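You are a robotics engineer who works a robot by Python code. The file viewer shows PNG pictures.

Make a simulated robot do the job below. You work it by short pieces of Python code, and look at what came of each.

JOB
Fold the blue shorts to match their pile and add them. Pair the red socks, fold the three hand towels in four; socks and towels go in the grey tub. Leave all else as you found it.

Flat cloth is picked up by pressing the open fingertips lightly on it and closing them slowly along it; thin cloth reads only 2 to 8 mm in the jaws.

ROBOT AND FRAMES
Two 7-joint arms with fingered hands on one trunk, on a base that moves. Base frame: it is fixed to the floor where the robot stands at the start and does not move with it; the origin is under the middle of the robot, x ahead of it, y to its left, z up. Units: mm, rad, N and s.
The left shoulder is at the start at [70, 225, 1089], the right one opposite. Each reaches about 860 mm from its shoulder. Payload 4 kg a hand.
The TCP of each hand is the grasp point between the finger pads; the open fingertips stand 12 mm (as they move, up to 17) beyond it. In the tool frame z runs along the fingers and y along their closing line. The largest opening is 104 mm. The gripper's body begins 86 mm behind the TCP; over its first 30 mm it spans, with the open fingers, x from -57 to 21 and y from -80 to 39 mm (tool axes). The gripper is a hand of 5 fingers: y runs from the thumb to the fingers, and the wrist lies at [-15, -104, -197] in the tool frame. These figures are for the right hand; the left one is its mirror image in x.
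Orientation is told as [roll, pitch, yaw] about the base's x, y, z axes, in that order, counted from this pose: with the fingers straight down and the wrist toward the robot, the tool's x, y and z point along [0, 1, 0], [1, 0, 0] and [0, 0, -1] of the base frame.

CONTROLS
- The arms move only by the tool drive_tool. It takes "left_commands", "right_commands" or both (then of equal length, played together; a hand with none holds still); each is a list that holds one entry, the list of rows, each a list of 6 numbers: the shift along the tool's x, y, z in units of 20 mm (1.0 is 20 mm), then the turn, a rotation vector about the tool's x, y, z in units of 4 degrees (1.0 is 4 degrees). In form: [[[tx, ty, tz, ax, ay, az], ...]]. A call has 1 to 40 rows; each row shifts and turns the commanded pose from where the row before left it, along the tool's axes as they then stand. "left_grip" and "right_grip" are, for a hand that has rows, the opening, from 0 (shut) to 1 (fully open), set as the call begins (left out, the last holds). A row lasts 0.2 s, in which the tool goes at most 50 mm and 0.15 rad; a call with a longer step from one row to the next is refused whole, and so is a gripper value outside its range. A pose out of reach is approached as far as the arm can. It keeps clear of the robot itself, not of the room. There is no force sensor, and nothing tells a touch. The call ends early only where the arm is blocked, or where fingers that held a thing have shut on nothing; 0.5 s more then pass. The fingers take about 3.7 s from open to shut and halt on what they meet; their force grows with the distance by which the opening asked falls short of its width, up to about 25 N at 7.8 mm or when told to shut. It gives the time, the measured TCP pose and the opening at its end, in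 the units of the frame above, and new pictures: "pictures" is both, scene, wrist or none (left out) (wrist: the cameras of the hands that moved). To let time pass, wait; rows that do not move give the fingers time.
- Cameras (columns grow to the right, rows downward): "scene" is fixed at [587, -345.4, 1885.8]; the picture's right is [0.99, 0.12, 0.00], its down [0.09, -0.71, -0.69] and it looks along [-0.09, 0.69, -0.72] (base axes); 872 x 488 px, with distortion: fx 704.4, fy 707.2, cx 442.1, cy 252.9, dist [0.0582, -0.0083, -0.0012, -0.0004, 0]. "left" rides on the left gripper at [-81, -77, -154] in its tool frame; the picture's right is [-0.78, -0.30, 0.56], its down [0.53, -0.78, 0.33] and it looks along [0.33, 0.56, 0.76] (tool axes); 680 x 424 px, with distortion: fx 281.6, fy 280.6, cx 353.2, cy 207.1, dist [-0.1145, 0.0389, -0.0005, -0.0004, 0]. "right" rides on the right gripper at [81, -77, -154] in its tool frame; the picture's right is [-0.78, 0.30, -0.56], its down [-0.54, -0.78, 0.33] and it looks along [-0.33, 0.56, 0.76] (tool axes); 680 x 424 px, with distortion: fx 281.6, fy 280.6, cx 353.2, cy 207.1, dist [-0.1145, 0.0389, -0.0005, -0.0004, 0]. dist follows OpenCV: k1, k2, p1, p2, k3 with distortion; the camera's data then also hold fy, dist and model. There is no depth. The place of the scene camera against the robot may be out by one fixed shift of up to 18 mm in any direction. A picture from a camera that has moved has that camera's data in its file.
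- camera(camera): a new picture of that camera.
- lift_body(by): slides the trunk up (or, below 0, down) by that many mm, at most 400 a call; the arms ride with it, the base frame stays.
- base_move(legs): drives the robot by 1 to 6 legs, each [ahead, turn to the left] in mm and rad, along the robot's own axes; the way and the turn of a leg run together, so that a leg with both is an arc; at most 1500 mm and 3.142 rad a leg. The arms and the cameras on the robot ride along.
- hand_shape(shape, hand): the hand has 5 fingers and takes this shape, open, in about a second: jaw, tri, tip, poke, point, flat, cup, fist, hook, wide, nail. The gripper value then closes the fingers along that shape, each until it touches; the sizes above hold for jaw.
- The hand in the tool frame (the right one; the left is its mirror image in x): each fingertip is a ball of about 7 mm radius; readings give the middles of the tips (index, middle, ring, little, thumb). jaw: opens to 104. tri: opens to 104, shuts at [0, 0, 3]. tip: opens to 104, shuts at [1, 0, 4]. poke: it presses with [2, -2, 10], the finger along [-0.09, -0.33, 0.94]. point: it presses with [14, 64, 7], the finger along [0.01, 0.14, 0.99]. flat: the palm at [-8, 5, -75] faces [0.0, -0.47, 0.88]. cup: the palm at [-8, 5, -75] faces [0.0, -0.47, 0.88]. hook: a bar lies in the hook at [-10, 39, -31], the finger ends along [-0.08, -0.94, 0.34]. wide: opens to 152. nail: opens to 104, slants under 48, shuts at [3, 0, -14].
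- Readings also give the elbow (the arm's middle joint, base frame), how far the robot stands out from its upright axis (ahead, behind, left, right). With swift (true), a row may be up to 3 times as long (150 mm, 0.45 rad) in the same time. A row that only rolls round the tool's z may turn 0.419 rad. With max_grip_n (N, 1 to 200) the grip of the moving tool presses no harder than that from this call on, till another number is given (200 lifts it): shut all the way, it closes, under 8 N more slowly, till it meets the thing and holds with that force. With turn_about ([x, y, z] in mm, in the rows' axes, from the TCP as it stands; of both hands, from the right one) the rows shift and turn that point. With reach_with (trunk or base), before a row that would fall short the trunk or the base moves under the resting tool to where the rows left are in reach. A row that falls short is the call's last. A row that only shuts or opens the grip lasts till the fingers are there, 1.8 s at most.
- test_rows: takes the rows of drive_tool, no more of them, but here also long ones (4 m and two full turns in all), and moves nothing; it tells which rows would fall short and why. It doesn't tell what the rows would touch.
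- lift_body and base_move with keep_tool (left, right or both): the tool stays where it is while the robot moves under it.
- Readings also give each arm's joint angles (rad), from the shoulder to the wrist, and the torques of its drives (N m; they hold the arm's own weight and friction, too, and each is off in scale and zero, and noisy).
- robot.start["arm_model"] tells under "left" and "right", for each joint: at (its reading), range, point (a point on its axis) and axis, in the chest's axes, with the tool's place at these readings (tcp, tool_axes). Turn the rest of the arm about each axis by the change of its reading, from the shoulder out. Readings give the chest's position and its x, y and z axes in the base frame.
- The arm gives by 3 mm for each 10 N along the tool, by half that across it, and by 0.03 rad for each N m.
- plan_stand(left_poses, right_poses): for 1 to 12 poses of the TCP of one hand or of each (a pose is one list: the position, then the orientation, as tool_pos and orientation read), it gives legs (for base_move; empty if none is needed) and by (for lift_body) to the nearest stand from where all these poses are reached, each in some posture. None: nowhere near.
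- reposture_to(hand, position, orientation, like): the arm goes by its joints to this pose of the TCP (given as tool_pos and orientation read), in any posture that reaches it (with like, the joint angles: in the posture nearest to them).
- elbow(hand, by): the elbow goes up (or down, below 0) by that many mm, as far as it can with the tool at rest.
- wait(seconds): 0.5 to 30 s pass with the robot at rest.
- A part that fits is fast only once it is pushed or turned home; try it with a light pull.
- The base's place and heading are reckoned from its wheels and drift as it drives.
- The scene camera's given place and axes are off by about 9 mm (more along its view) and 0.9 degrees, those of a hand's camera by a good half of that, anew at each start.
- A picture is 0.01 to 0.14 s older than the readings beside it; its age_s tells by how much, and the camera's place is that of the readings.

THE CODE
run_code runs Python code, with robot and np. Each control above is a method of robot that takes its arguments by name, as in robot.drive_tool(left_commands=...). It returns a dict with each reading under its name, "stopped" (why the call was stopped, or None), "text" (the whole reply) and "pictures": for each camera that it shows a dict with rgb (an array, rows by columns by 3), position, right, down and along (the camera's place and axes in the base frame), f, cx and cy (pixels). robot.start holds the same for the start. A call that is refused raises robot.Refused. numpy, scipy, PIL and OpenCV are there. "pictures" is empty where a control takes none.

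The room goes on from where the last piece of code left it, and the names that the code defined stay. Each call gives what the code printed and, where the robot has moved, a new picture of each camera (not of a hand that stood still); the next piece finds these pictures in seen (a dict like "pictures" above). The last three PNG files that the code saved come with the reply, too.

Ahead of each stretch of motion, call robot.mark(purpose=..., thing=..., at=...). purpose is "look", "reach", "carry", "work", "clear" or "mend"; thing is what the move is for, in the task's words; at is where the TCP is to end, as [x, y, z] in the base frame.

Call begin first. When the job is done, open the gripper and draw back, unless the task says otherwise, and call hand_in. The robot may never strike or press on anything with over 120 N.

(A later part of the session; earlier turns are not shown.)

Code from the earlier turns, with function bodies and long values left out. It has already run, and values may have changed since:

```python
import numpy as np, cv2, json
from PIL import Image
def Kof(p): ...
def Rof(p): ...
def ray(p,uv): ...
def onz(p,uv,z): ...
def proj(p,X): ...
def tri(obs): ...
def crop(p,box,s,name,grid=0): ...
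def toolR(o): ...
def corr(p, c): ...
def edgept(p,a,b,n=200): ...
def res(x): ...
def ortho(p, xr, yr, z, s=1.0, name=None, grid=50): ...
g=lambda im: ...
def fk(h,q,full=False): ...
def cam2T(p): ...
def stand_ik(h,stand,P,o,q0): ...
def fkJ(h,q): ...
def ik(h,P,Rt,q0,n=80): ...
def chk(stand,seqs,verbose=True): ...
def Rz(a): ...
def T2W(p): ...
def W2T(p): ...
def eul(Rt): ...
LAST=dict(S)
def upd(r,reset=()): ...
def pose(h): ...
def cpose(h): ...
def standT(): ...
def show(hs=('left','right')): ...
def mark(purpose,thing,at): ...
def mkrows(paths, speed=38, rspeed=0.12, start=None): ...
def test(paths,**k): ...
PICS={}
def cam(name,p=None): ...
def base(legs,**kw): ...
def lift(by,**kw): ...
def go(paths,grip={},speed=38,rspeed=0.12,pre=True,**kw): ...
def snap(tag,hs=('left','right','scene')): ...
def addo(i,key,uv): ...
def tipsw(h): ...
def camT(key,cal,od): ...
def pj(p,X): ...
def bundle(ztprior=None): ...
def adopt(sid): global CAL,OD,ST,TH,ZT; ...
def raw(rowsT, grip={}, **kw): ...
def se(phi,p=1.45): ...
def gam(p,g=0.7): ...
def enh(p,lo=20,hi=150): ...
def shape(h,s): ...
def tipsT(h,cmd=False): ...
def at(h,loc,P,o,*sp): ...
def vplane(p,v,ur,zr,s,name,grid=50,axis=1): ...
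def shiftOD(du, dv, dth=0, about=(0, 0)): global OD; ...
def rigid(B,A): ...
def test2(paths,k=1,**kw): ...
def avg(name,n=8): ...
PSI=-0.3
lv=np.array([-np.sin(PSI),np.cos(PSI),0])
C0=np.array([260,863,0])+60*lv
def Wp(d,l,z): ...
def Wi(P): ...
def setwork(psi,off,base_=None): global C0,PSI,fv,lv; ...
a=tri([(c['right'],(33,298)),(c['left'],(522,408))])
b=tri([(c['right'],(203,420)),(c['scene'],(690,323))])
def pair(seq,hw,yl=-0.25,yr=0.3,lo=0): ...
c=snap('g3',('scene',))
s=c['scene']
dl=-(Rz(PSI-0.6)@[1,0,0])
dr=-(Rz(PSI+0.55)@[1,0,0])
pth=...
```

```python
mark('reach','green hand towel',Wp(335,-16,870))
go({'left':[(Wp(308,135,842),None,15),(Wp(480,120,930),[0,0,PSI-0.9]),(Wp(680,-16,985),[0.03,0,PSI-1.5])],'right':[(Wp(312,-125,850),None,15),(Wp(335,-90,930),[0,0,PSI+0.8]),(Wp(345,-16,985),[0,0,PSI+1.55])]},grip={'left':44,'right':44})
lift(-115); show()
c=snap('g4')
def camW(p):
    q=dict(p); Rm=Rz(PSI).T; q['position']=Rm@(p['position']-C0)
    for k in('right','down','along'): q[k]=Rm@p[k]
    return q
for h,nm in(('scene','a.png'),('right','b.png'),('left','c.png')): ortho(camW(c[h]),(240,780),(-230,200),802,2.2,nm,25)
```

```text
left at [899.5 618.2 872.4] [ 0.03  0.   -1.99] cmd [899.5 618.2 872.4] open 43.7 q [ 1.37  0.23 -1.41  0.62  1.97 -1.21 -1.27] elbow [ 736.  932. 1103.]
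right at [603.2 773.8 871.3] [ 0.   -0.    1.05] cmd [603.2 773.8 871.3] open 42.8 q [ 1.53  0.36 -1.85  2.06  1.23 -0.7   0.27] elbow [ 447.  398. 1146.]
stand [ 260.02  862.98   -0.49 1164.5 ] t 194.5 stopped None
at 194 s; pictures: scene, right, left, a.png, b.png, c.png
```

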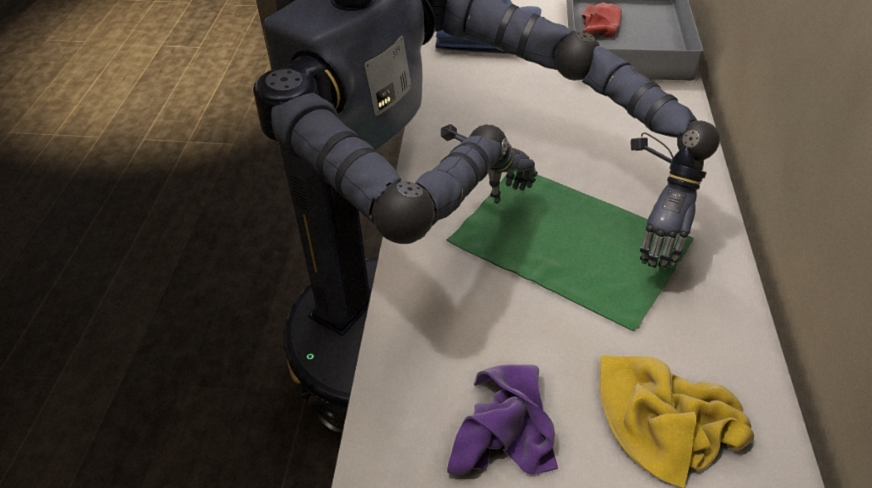

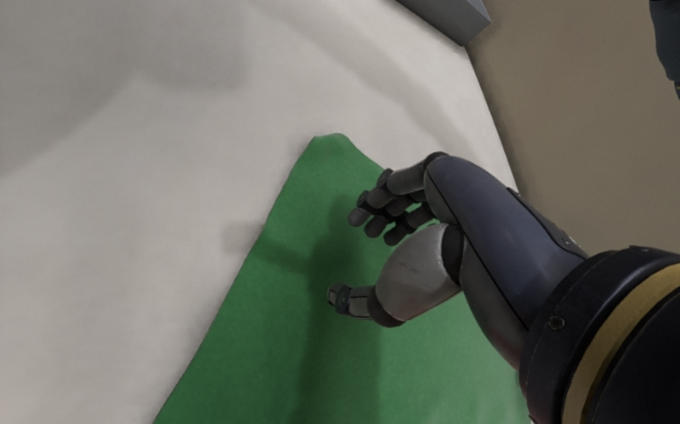

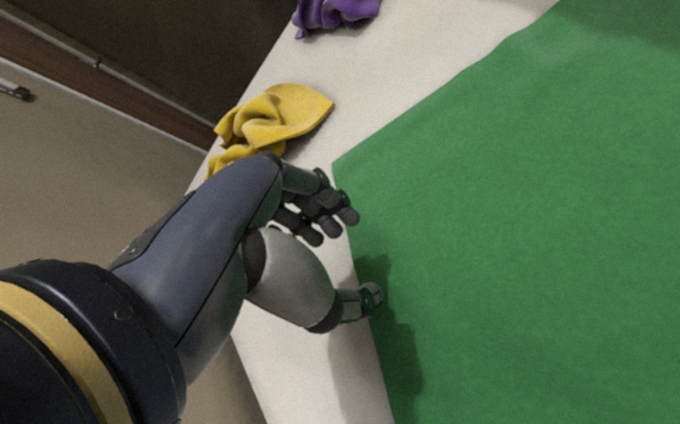

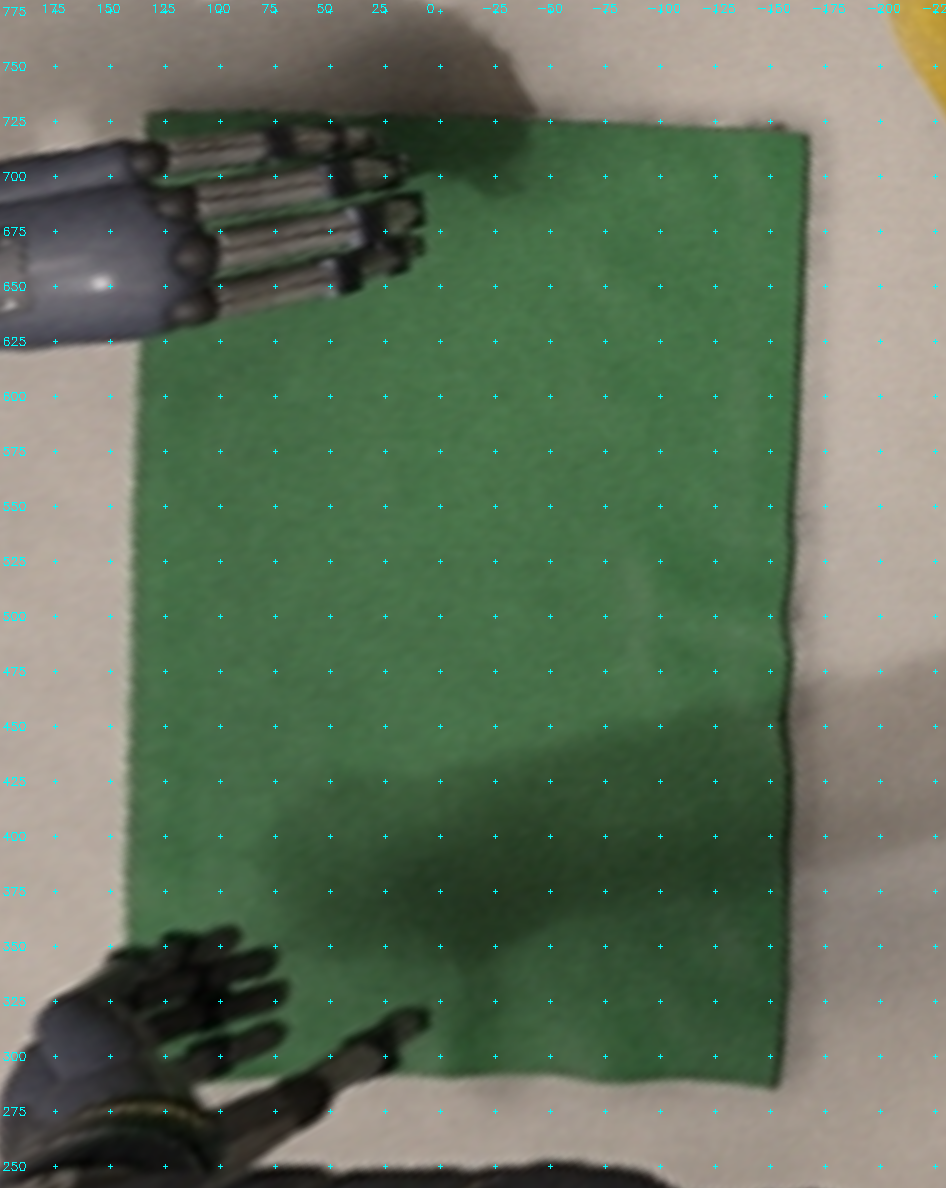

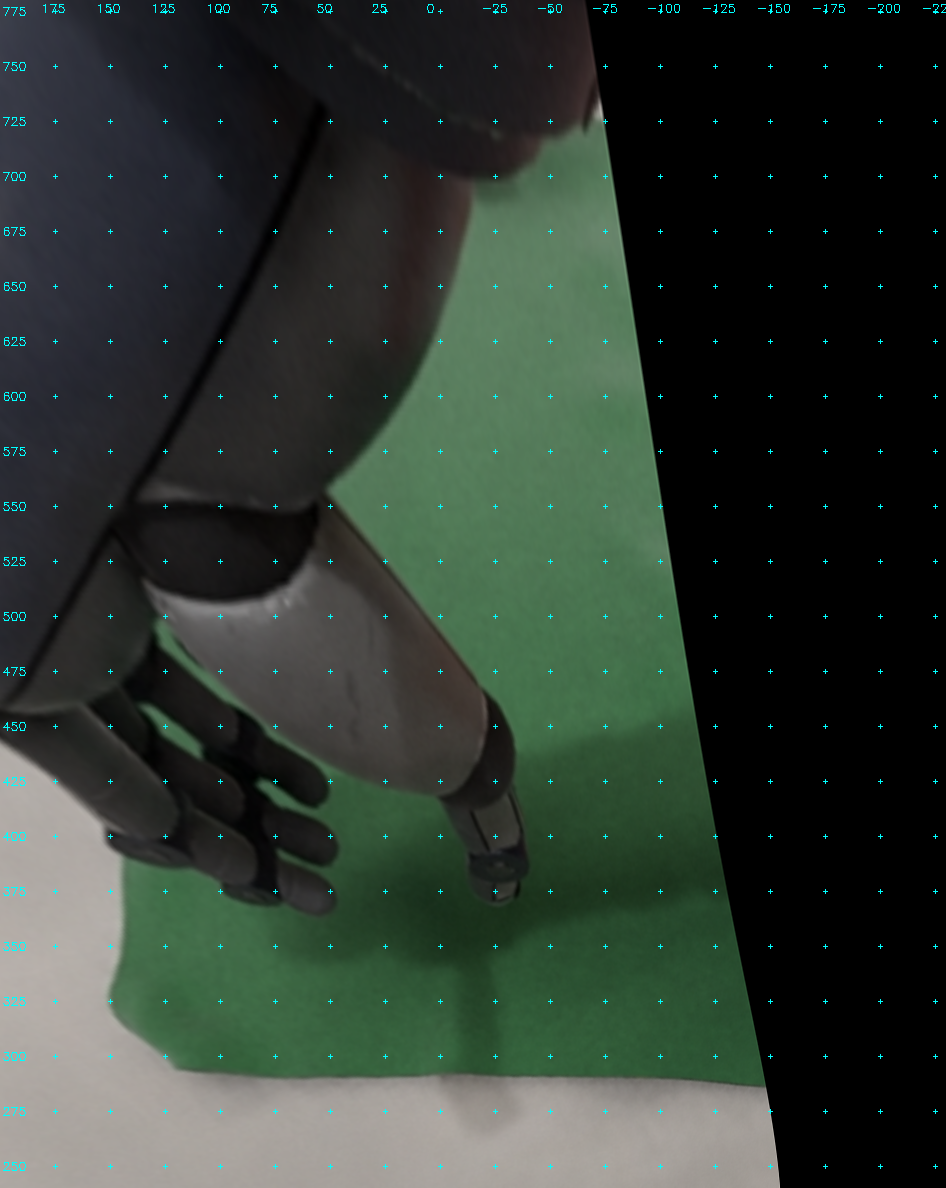

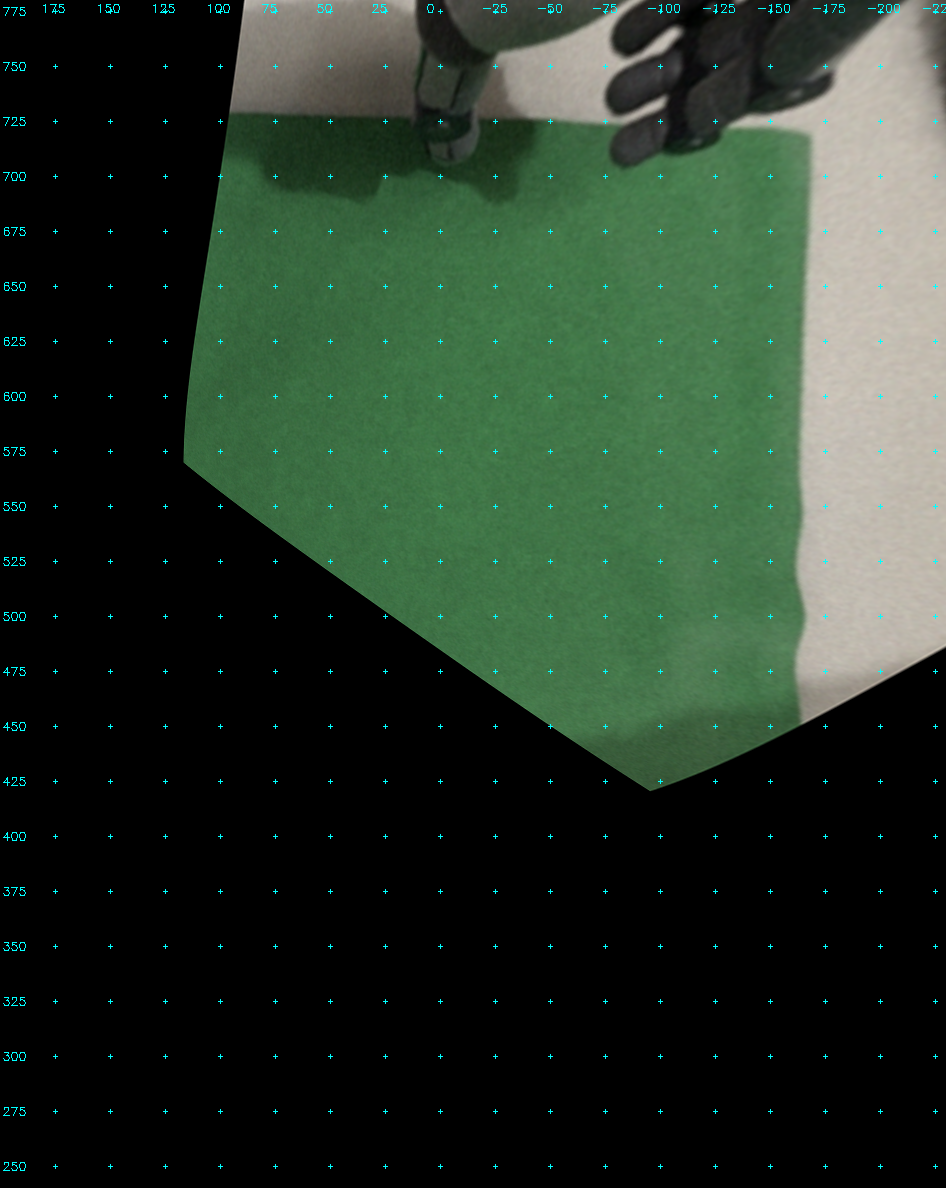

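```python
crop(avg('right'),(280,105,390,195),10,'a.png'); crop(enh(PICS['g3']['scene'],0,200),(490,140,570,200),12,'b.png'); crop(enh(seen['scene'],0,200),(490,140,570,200),12,'c.png')
```

```text
at 194 s; pictures: a.png, b.png, c.png
```

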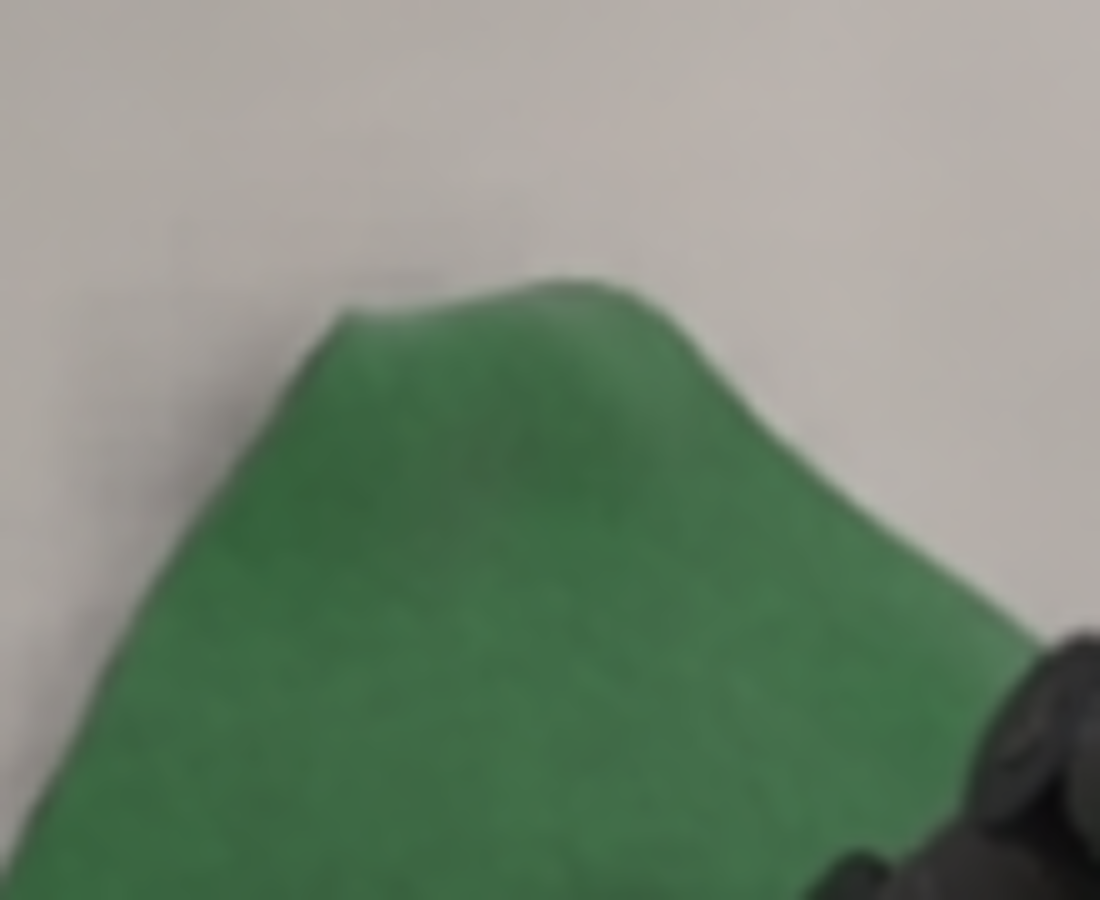

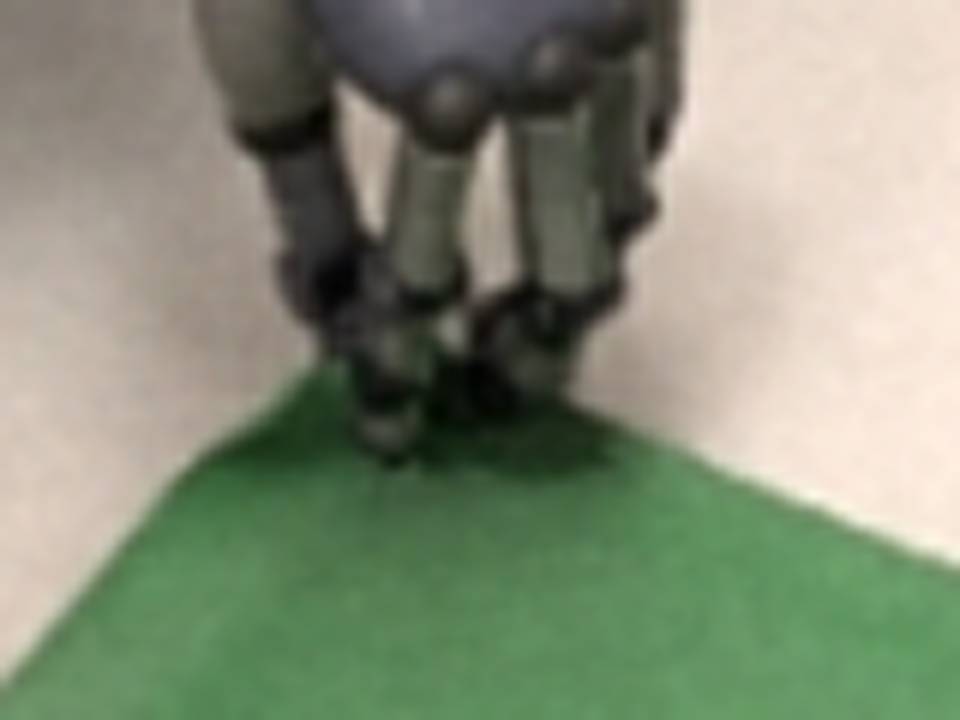

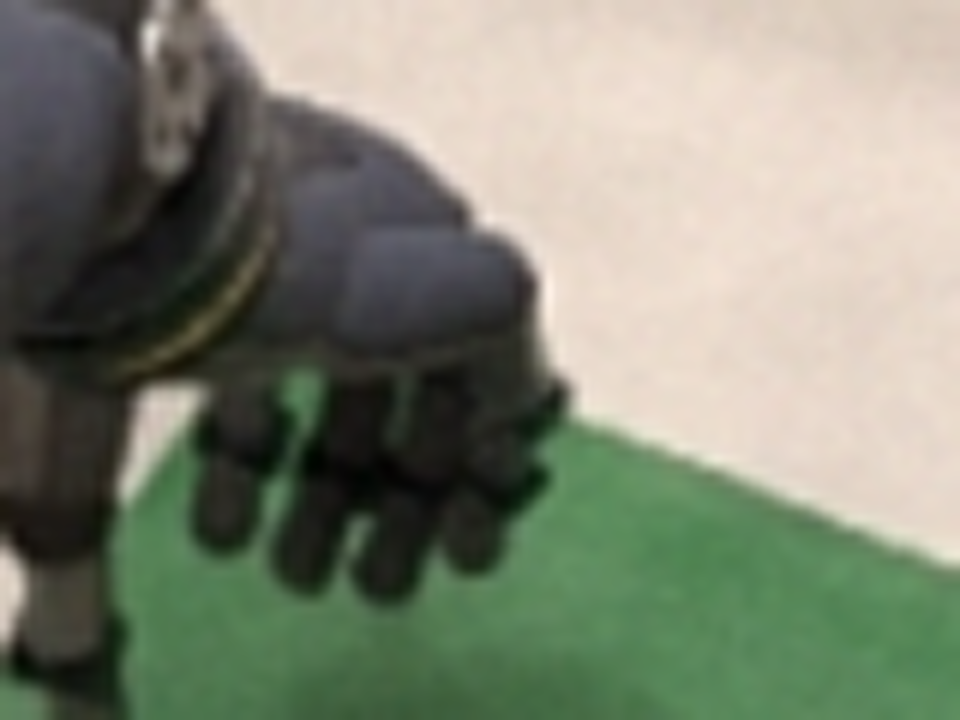

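```python
def pinch(T,op,purpose_thing,zc=809.5):
    # T: hand -> (xy, ori). straight down, light press, slow close
    go({h:[([*p[:2],828],o,22),([*p[:2],zc],o,7)] for h,(p,o) in T.items()},grip={h:op for h in T})
    print('pressed',{h:round(pose(h)[0][2]-zc,1) for h in T})
    h0=list(T)[-1]; mark('work',purpose_thing,[*T[h0][0][:2],zc])
    raw({h:[[0,0,0]]*int(np.ceil(op/5.6)) for h in T},grip={h:0 for h in T})
    for h in T: t=np.array(LAST[h+'_fingertips']); print(h,'tips y',t[:,1])
A=Wp(691,-16,0); B=Wp(319,-7,0); ax=np.arctan2(*(A-B)[1::-1]); print(ax)
oL=[0.03,-0.03,ax-1.54]; oR=[0,-0.03,ax+1.57]
pinch({'left':(A,oL),'right':(B,oR)},44,'green hand towel')
mark('work','green hand towel',Wp(319,-105,975))
go({'left':[(A+[0,0,850],None,12),(Wp(691,-60,940),None,24),(Wp(691,-112,975),[0.08,-.1,PSI-1.5],24)],'right':[(B+[0,0,850],None,12),(Wp(319,-55,940),None,24),(Wp(319,-112,975),[0,0.05,PSI+1.57],24)]})
show()
```

```text
-0.5141888296588365
N 6 left hand would fall short: row 3, 5 (row 3: the arm is stretched; short by 11.0 mm and 0.017 rad; the last pose is in reach with the trunk moved by -50.0 mm; with reach_with the robot looks for a place from which the rows are in reach)
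left fingertips at the last pose, as now bent (base frame): [[872.0, 643.0, 806.0], [888.0, 636.0, 806.0], [902.0, 630.0, 810.0], [915.0, 622.0, 823.0], [902.0, 693.0, 805.0]]
right fingertips at the last pose, as now bent (base frame): [[566.0, 864.0, 806.0], [581.0, 857.0, 806.0], [597.0, 850.0, 810.0], [611.0, 845.0, 822.0], [545.0, 809.0, 805.0]]
Traceback (most recent call last):
  File "code60", line 11, in <module>
    pinch({'left':(A,oL),'right':(B,oR)},44,'green hand towel')
    ~~~~~^^^^^^^^^^^^^^^^^^^^^^^^^^^^^^^^^^^^^^^^^^^^^^^^^^^^^^
  File "code60", line 4, in pinch
    go({h:[([*p[:2],828],o,22),([*p[:2],zc],o,7)] for h,(p,o) in T.items()},grip={h:op for h in T})
    ~~^^^^^^^^^^^^^^^^^^^^^^^^^^^^^^^^^^^^^^^^^^^^^^^^^^^^^^^^^^^^^^^^^^^^^^^^^^^^^^^^^^^^^^^^^^^^^
  File "code14", line 8, in go
    if 'every row is in reach' not in t: print('N',N,t); raise RuntimeError('would fall short; not moved')
                                                         ^^^^^^^^^^^^^^^^^^^^^^^^^^^^^^^^^^^^^^^^^^^^^^^^^
RuntimeError: would fall short; not moved
at 194 s; pictures: scene
```

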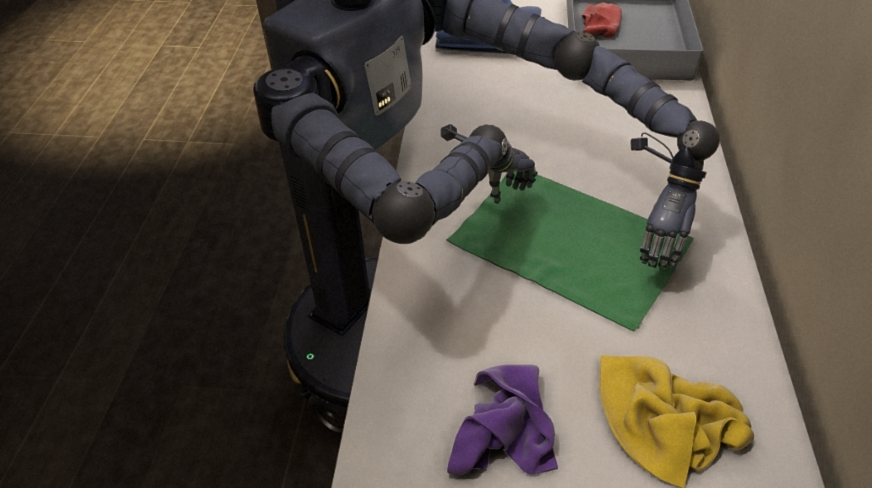

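```python
A=Wp(686,-16,0); oL=[0.07,-0.03,ax-1.46]
pinch({'left':(A,oL),'right':(B,oR)},44,'green hand towel')
mark('work','green hand towel',Wp(319,-105,975))
go({'left':[(A+[0,0,850],None,12),(Wp(680,-60,940),[0.1,-.05,PSI-1.48],24),(Wp(676,-112,975),[0.13,-.1,PSI-1.48],24)],'right':[(B+[0,0,850],None,12),(Wp(313,-55,940),None,24),(Wp(309,-112,975),[0,0.05,PSI+1.57],24)]})
show()
```

```text
pressed {'left': np.float64(4.8), 'right': np.float64(4.4)}
left tips y [ 4.8  5.1  0.5  0.5 -9.6]
right tips y [  0.3  -0.5  -0.6   1.8 -14.1]
left at [851.  534.6 974.7] [ 0.13 -0.1  -1.97] cmd [850.8 534.4 975. ] open 0.0 q [ 1.48  0.22 -1.38  0.87  1.92 -1.08 -1.  ] elbow [ 738.  924. 1141.]
right at [528.2 707.9 974.7] [-0.    0.05  1.08] cmd [527.  707.1 975. ] open 0.0 q [ 1.77  0.68 -1.73  2.36  1.59 -0.84  0.13] elbow [ 360.  341. 1216.]
stand [ 260.02  862.98   -0.49 1165.  ] t 203.0 stopped None
at 203 s; pictures: scene, right, left
```

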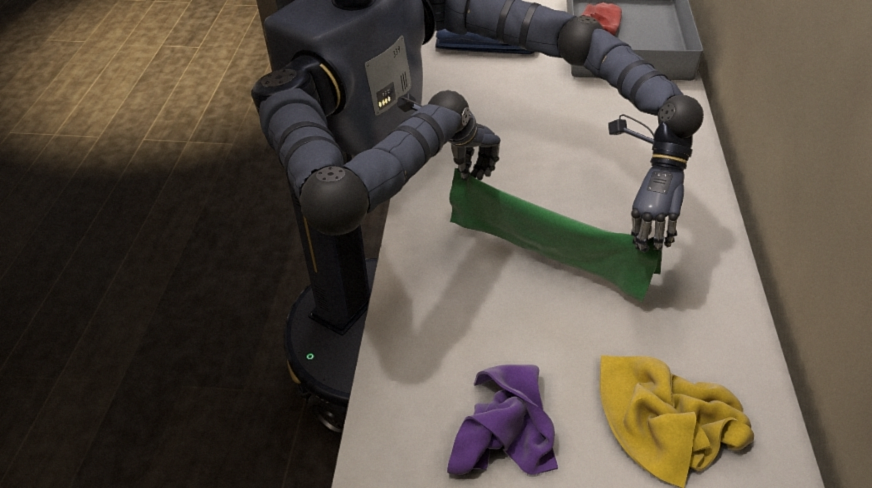

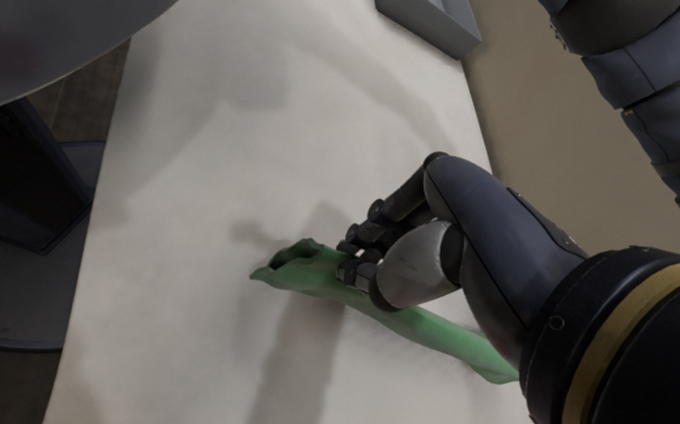

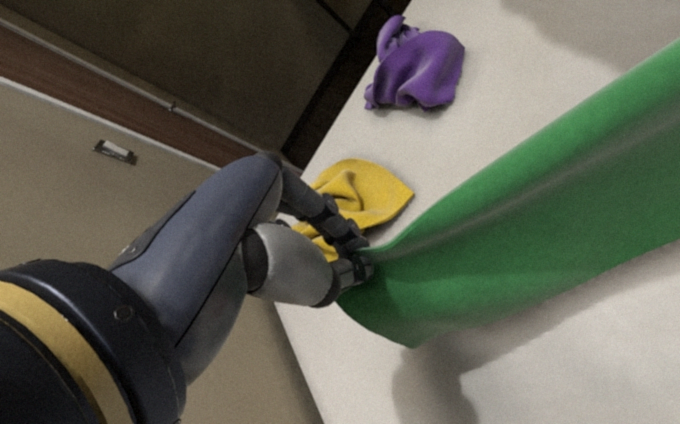

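```python
show()
mark('work','green hand towel',Wp(305,55,819))
seq=[(-112,955,.1,.05,14),(-92,932,.15,.1,16),(25,836,.3,.28,20),(55,819,.35,.33,12)]
pth={'left':[(Wp(679,l,z),[0.12,-pl,PSI-1.5],sp) for l,z,pl,pr,sp in seq],'right':[(Wp(305,l,z),[0,pr,PSI+1.57],sp) for l,z,pl,pr,sp in seq]}
if test2(pth):
    go(pth); show()
```

```text
left at [851.  534.6 974.7] [ 0.13 -0.1  -1.97] cmd [850.8 534.4 975. ] open 0.0 q [ 1.48  0.22 -1.38  0.87  1.92 -1.08 -1.  ] elbow [ 738.  924. 1141.]
right at [528.2 707.9 974.7] [-0.    0.05  1.08] cmd [527.  707.1 975. ] open 0.0 q [ 1.77  0.68 -1.73  2.36  1.59 -0.84  0.13] elbow [ 360.  341. 1216.]
stand [ 260.02  862.98   -0.49 1165.  ] t 203.0 stopped None
15 rows: every row is in reach
left at [931.7 679.5 820.9] [ 0.12 -0.36 -1.99] cmd [932.1 680.3 819. ] open 0.0 q [ 1.14  0.37 -1.12  0.51  2.18 -1.23 -1.74] elbow [ 731.  986. 1043.]
right at [602.9 856.5 818.4] [-0.01  0.33  1.08] cmd [602.1 856.3 819. ] open 0.0 q [ 1.4  -0.09 -1.82  1.74  1.26 -1.07  0.33] elbow [ 523.  526. 1106.]
stand [ 260.03  863.08   -0.49 1164.9 ] t 206.9 stopped None
at 207 s; pictures: scene, right, left
```

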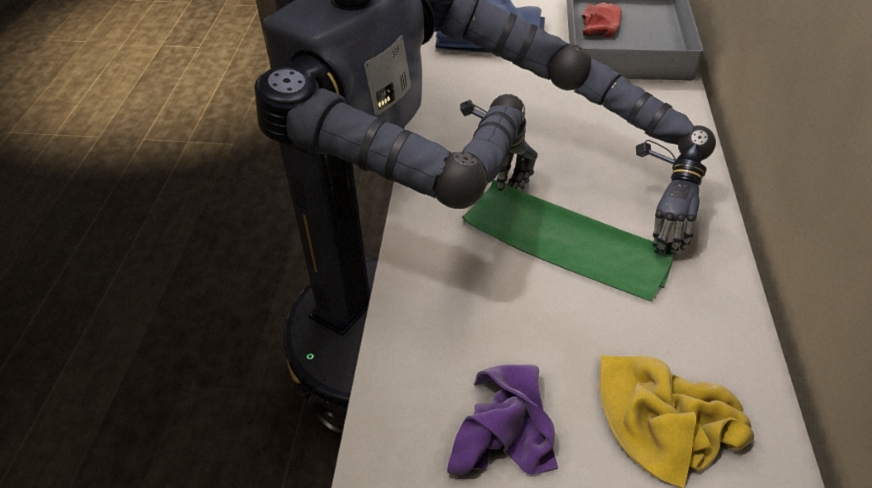

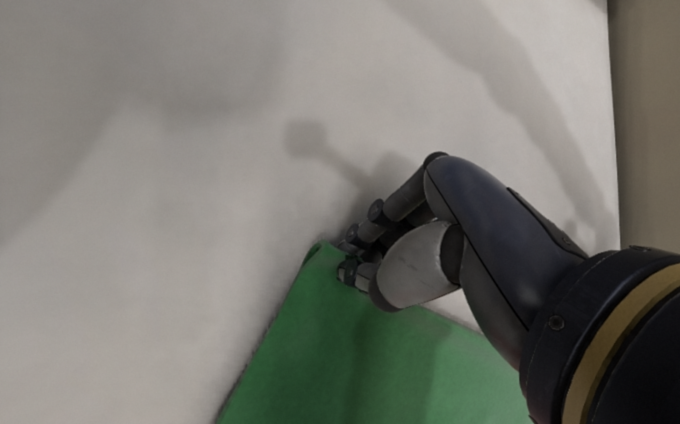

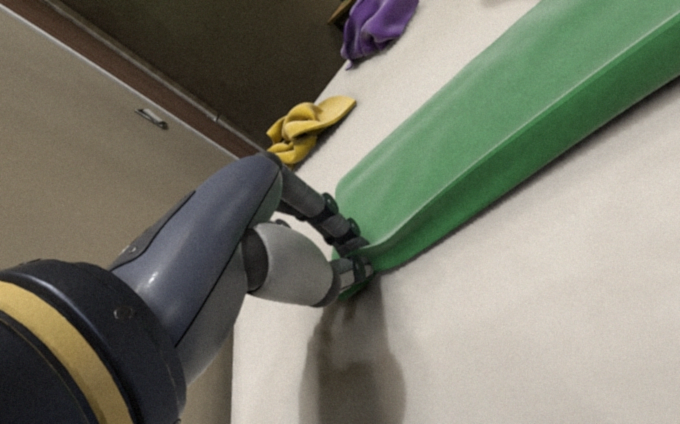

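```python
mark('clear','green hand towel',Wp(490,-10,880))
raw({'left':[lv*3+[0,0,.5]]*6,'right':[lv*3+[0,0,.5]]*6},grip={'left':28,'right':28})
go({'left':[(Wp(675,80,850),None,15),(Wp(600,50,900),[0,0,PSI-0.9]),(Wp(492,-10,880),[0,0,PSI])],
    'right':[(Wp(305,75,855),None,15),(Wp(340,-130,930),[0,0,PSI+1.1]),(Wp(420,-400,960),[0,0,PSI+0.3])]},grip={'left':54,'right':36})
show()
c=snap('g5')
for h,nm in(('scene','a.png'),('right','b.png'),('left','c.png')): ortho(camW(c[h]),(240,780),(-150,130),806,2.2,nm,25)
```

```text
left at [736.7 711.2 879.1] [-0.   -0.   -0.49] cmd [736.5 710.9 880. ] open 54.1 q [ 1.34  0.65 -1.62  2.1   0.67 -1.45  1.53] elbow [ 749. 1069. 1101.]
right at [491.1 401.3 959.1] [ 0.    0.   -0.19] cmd [489.4 400.7 960. ] open 35.6 q [ 1.12  1.55 -1.14  2.35  1.2  -1.    0.6 ] elbow [  84.  330. 1161.]
stand [ 260.03  863.08   -0.49 1164.6 ] t 212.6 stopped None
at 213 s; pictures: scene, right, left, a.png, b.png, c.png
```

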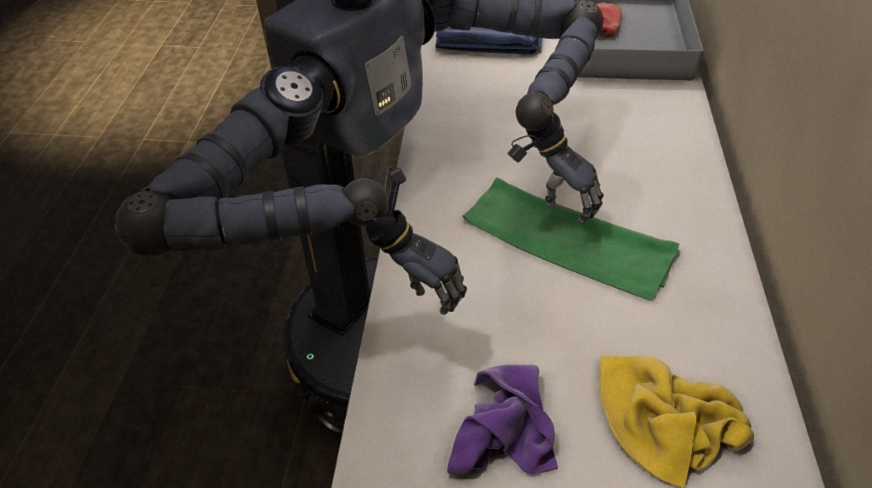

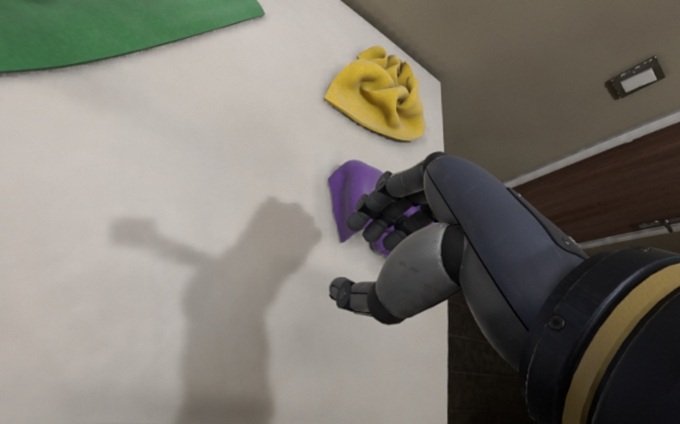

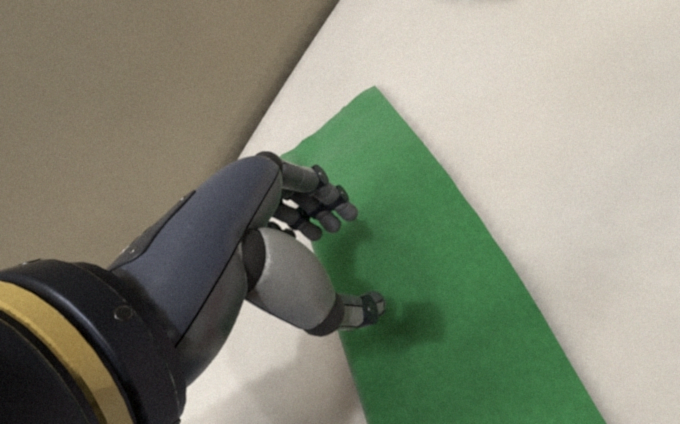

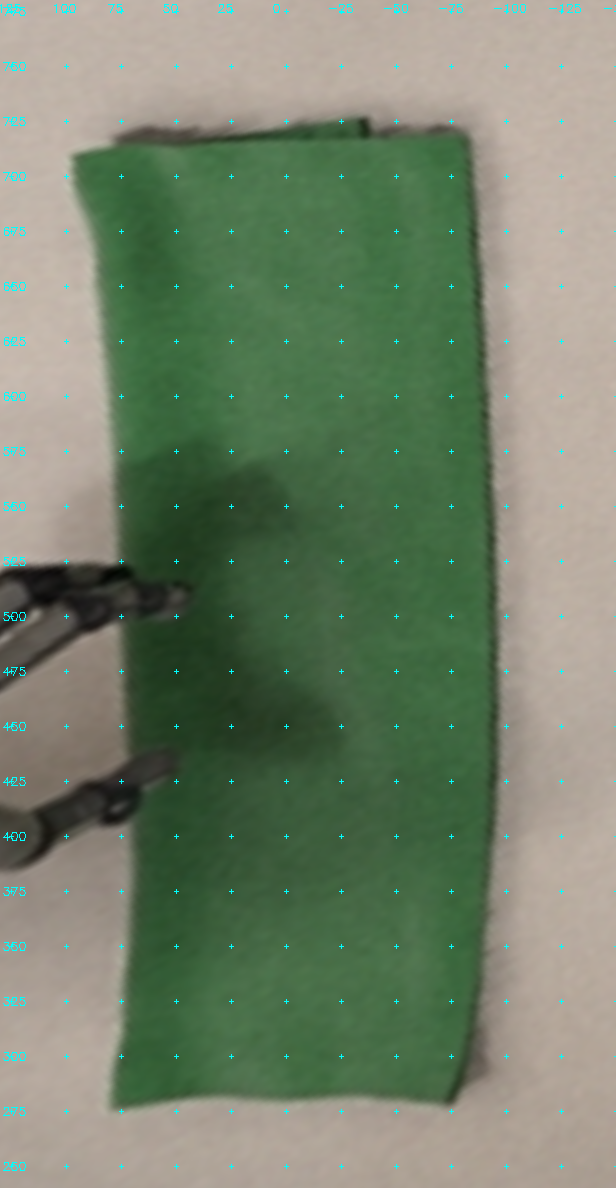

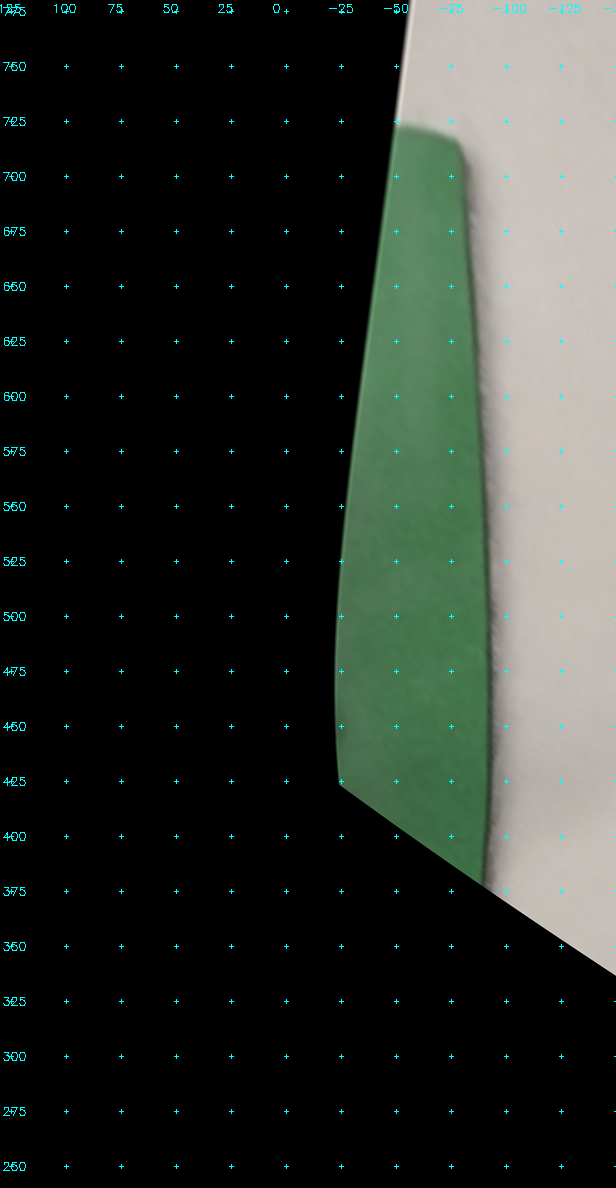

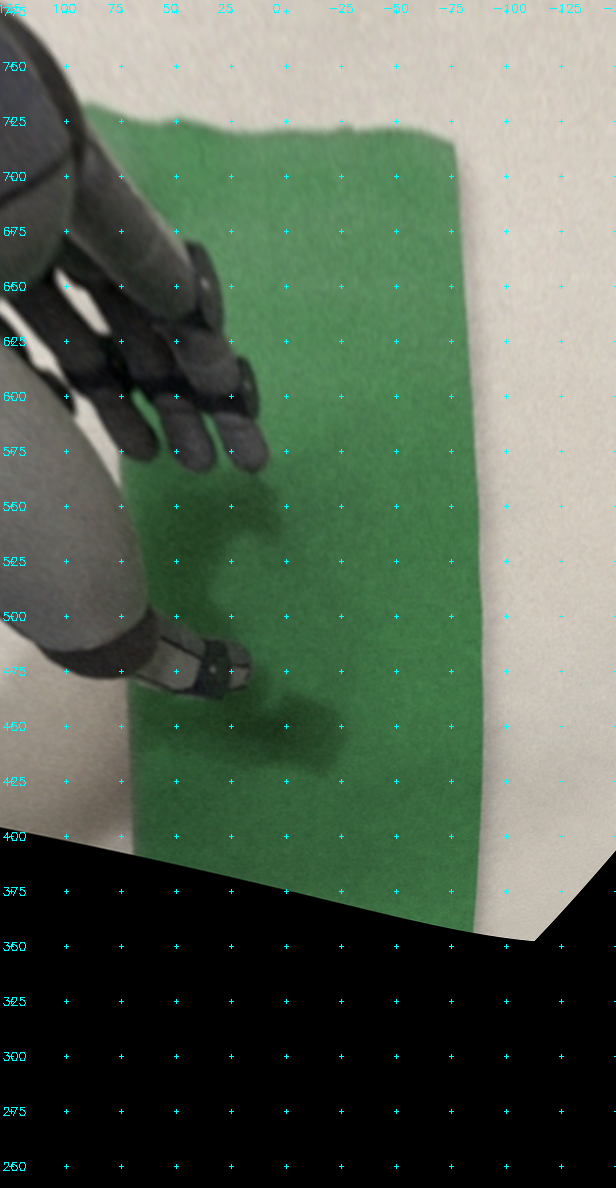

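```python
s=avg('scene',12); l_=avg('left',12)
def relief(p,xr,yr,z,sc,name,lo=None):
    o=ortho(camW(p),xr,yr,z,sc).astype(np.float32); g=o.sum(2); g=cv2.GaussianBlur(g,(0,0),2); b=cv2.GaussianBlur(g,(0,0),25)
    im=np.clip(128+(g/np.maximum(b,1)-1)*1100,0,255).astype(np.uint8); im=np.dstack([im]*3)
    for xx in range(int(np.ceil(xr[0]/50))*50,xr[1],50): cv2.putText(im,str(xx),(2,int((xr[1]-xx)*sc)+4),0,.4,(0,255,255),1)
    for yy in range(int(np.ceil(yr[0]/25))*25,yr[1],25): cv2.putText(im,str(yy),(int((yr[1]-yy)*sc)-10,12),0,.4,(0,255,255),1)
    return im
Image.fromarray(np.hstack([relief(s,(240,780),(-150,130),806,2.2,''),relief(l_,(240,780),(-150,130),806,2.2,'')])).save('a.png')
crop(enh(s,0,200),(620,225,700,310),12,'b.png'); crop(enh(s,0,200),(450,165,530,245),12,'c.png')
```

```text
at 213 s; pictures: a.png, b.png, c.png
```

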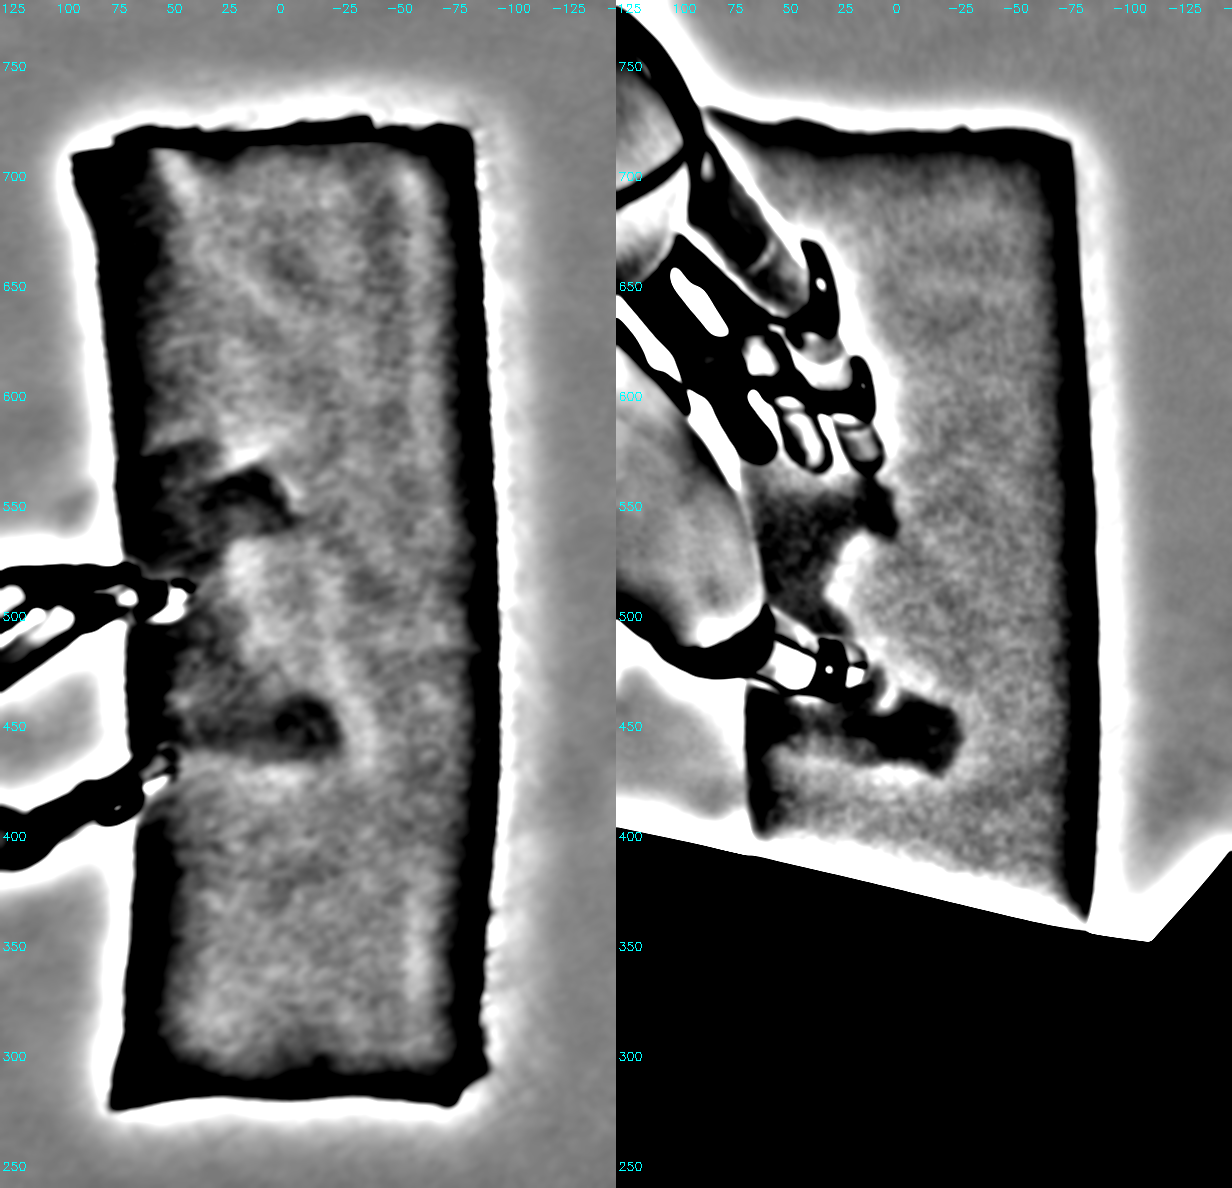

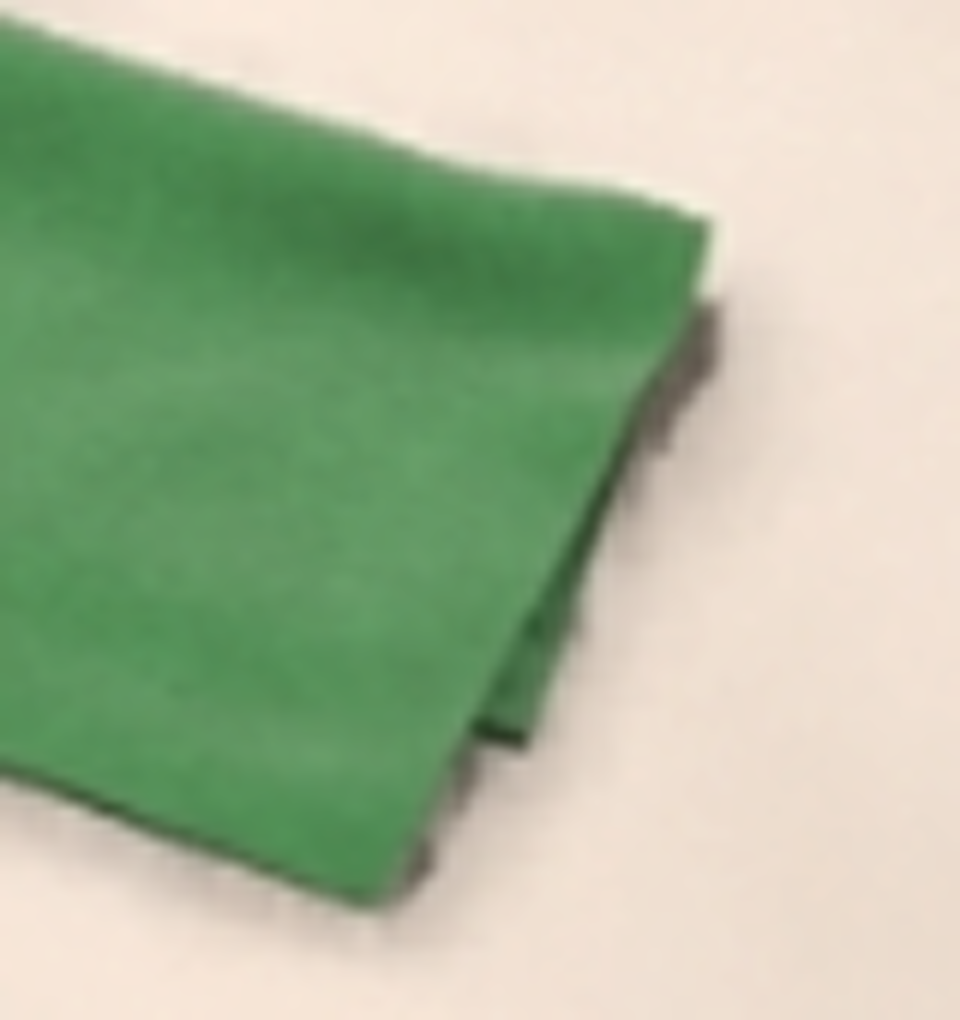

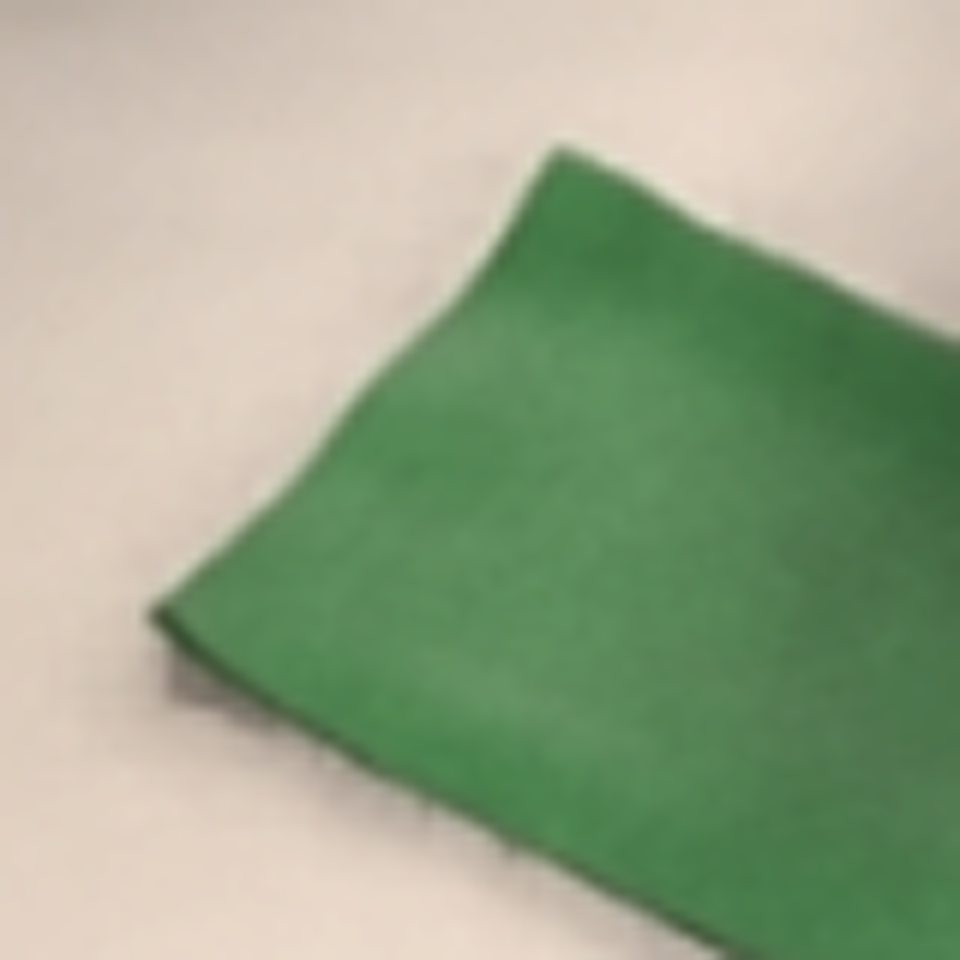

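```python
REL={}
for h in('left','right'):
    p=cam(h); P,o=pose(h); Rm=toolR(o); REL[h]=(Rm.T@(p['position']-P),Rof(p)@Rm,p)
def syn(h,P,o):
    t,Rc,p=REL[h]; Rm=toolR(o); q=dict(p); q['position']=np.array(P)+Rm@t; q['right'],q['down'],q['along']=Rc@Rm.T; return q
Lh=syn('left',[851,534.6,974.7],[.13,-.1,-1.97]); Rh=syn('right',[528.2,707.9,974.7],[0,.05,1.08])
for nm,ob in(('far back',[(Lh,(413,347)),(s,(661,272))]),('far front',[(Rh,(492,383)),(s,(643,299))]),('near front',[(Rh,(250,276)),(s,(450,220))])):
    X,e=tri(ob); print(nm,Wi(X).round(),np.round(e,1))
for nm,ob in(('far top corner',[(l_,(375,87)),(s,(651.5,300.5))]),('far fold',[(l_,(282,156)),(s,(679,243.5))])):
    X,e=tri(ob); print(nm,Wi(X).round(),np.round(e,1))
```

```text
far back [717. -60. 867.] [0.5 0.5]
far front [ 710. -117.  838.] [0.9 0.9]
near front [ 279. -127.  836.] [0.4 0.4]
far top corner [719. -76. 799.] [0.2 0.2]
far fold [712.  80. 819.] [1.8 1.8]
at 213 s; pictures: none, as the robot has not moved
```

```python
mark('mend','green hand towel',Wp(308,63,818))
oL=[0.12,-.3,PSI-1.5]; oR=[0,.3,PSI+1.57]
go({'left':[(Wp(600,50,895),[0.05,-.1,PSI-0.9]),(Wp(679,78,850),oL),(Wp(679,70,828),oL,15),(Wp(679,65,818),oL,6)],
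    'right':[(Wp(335,-130,925),[0,0,PSI+1.2]),(Wp(308,72,855),oR),(Wp(308,66,828),oR,15),(Wp(308,62,817),oR,6)]},grip={'left':32,'right':32})
show()
c=snap('g6'); crop(c['left'],(260,150,500,360),4,'a.png'); crop(c['right'],(230,150,470,360),4,'b.png')
```

```text
left at [937.1 689.3 820.1] [ 0.12 -0.3  -1.99] cmd [936.8 689.1 818. ] open 30.8 q [ 1.18  0.4  -1.22  0.53  2.22 -1.2  -1.73] elbow [ 734.  992. 1051.]
right at [609.1 862.5 817.9] [-0.    0.3   1.08] cmd [608.  861.1 817. ] open 33.1 q [ 1.17 -0.05 -1.62  1.72  1.09 -1.27  0.22] elbow [ 500.  526. 1035.]
stand [ 260.03  863.08   -0.49 1165.2 ] t 216.4 stopped None
at 216 s; pictures: scene, right, left, a.png, b.png
```

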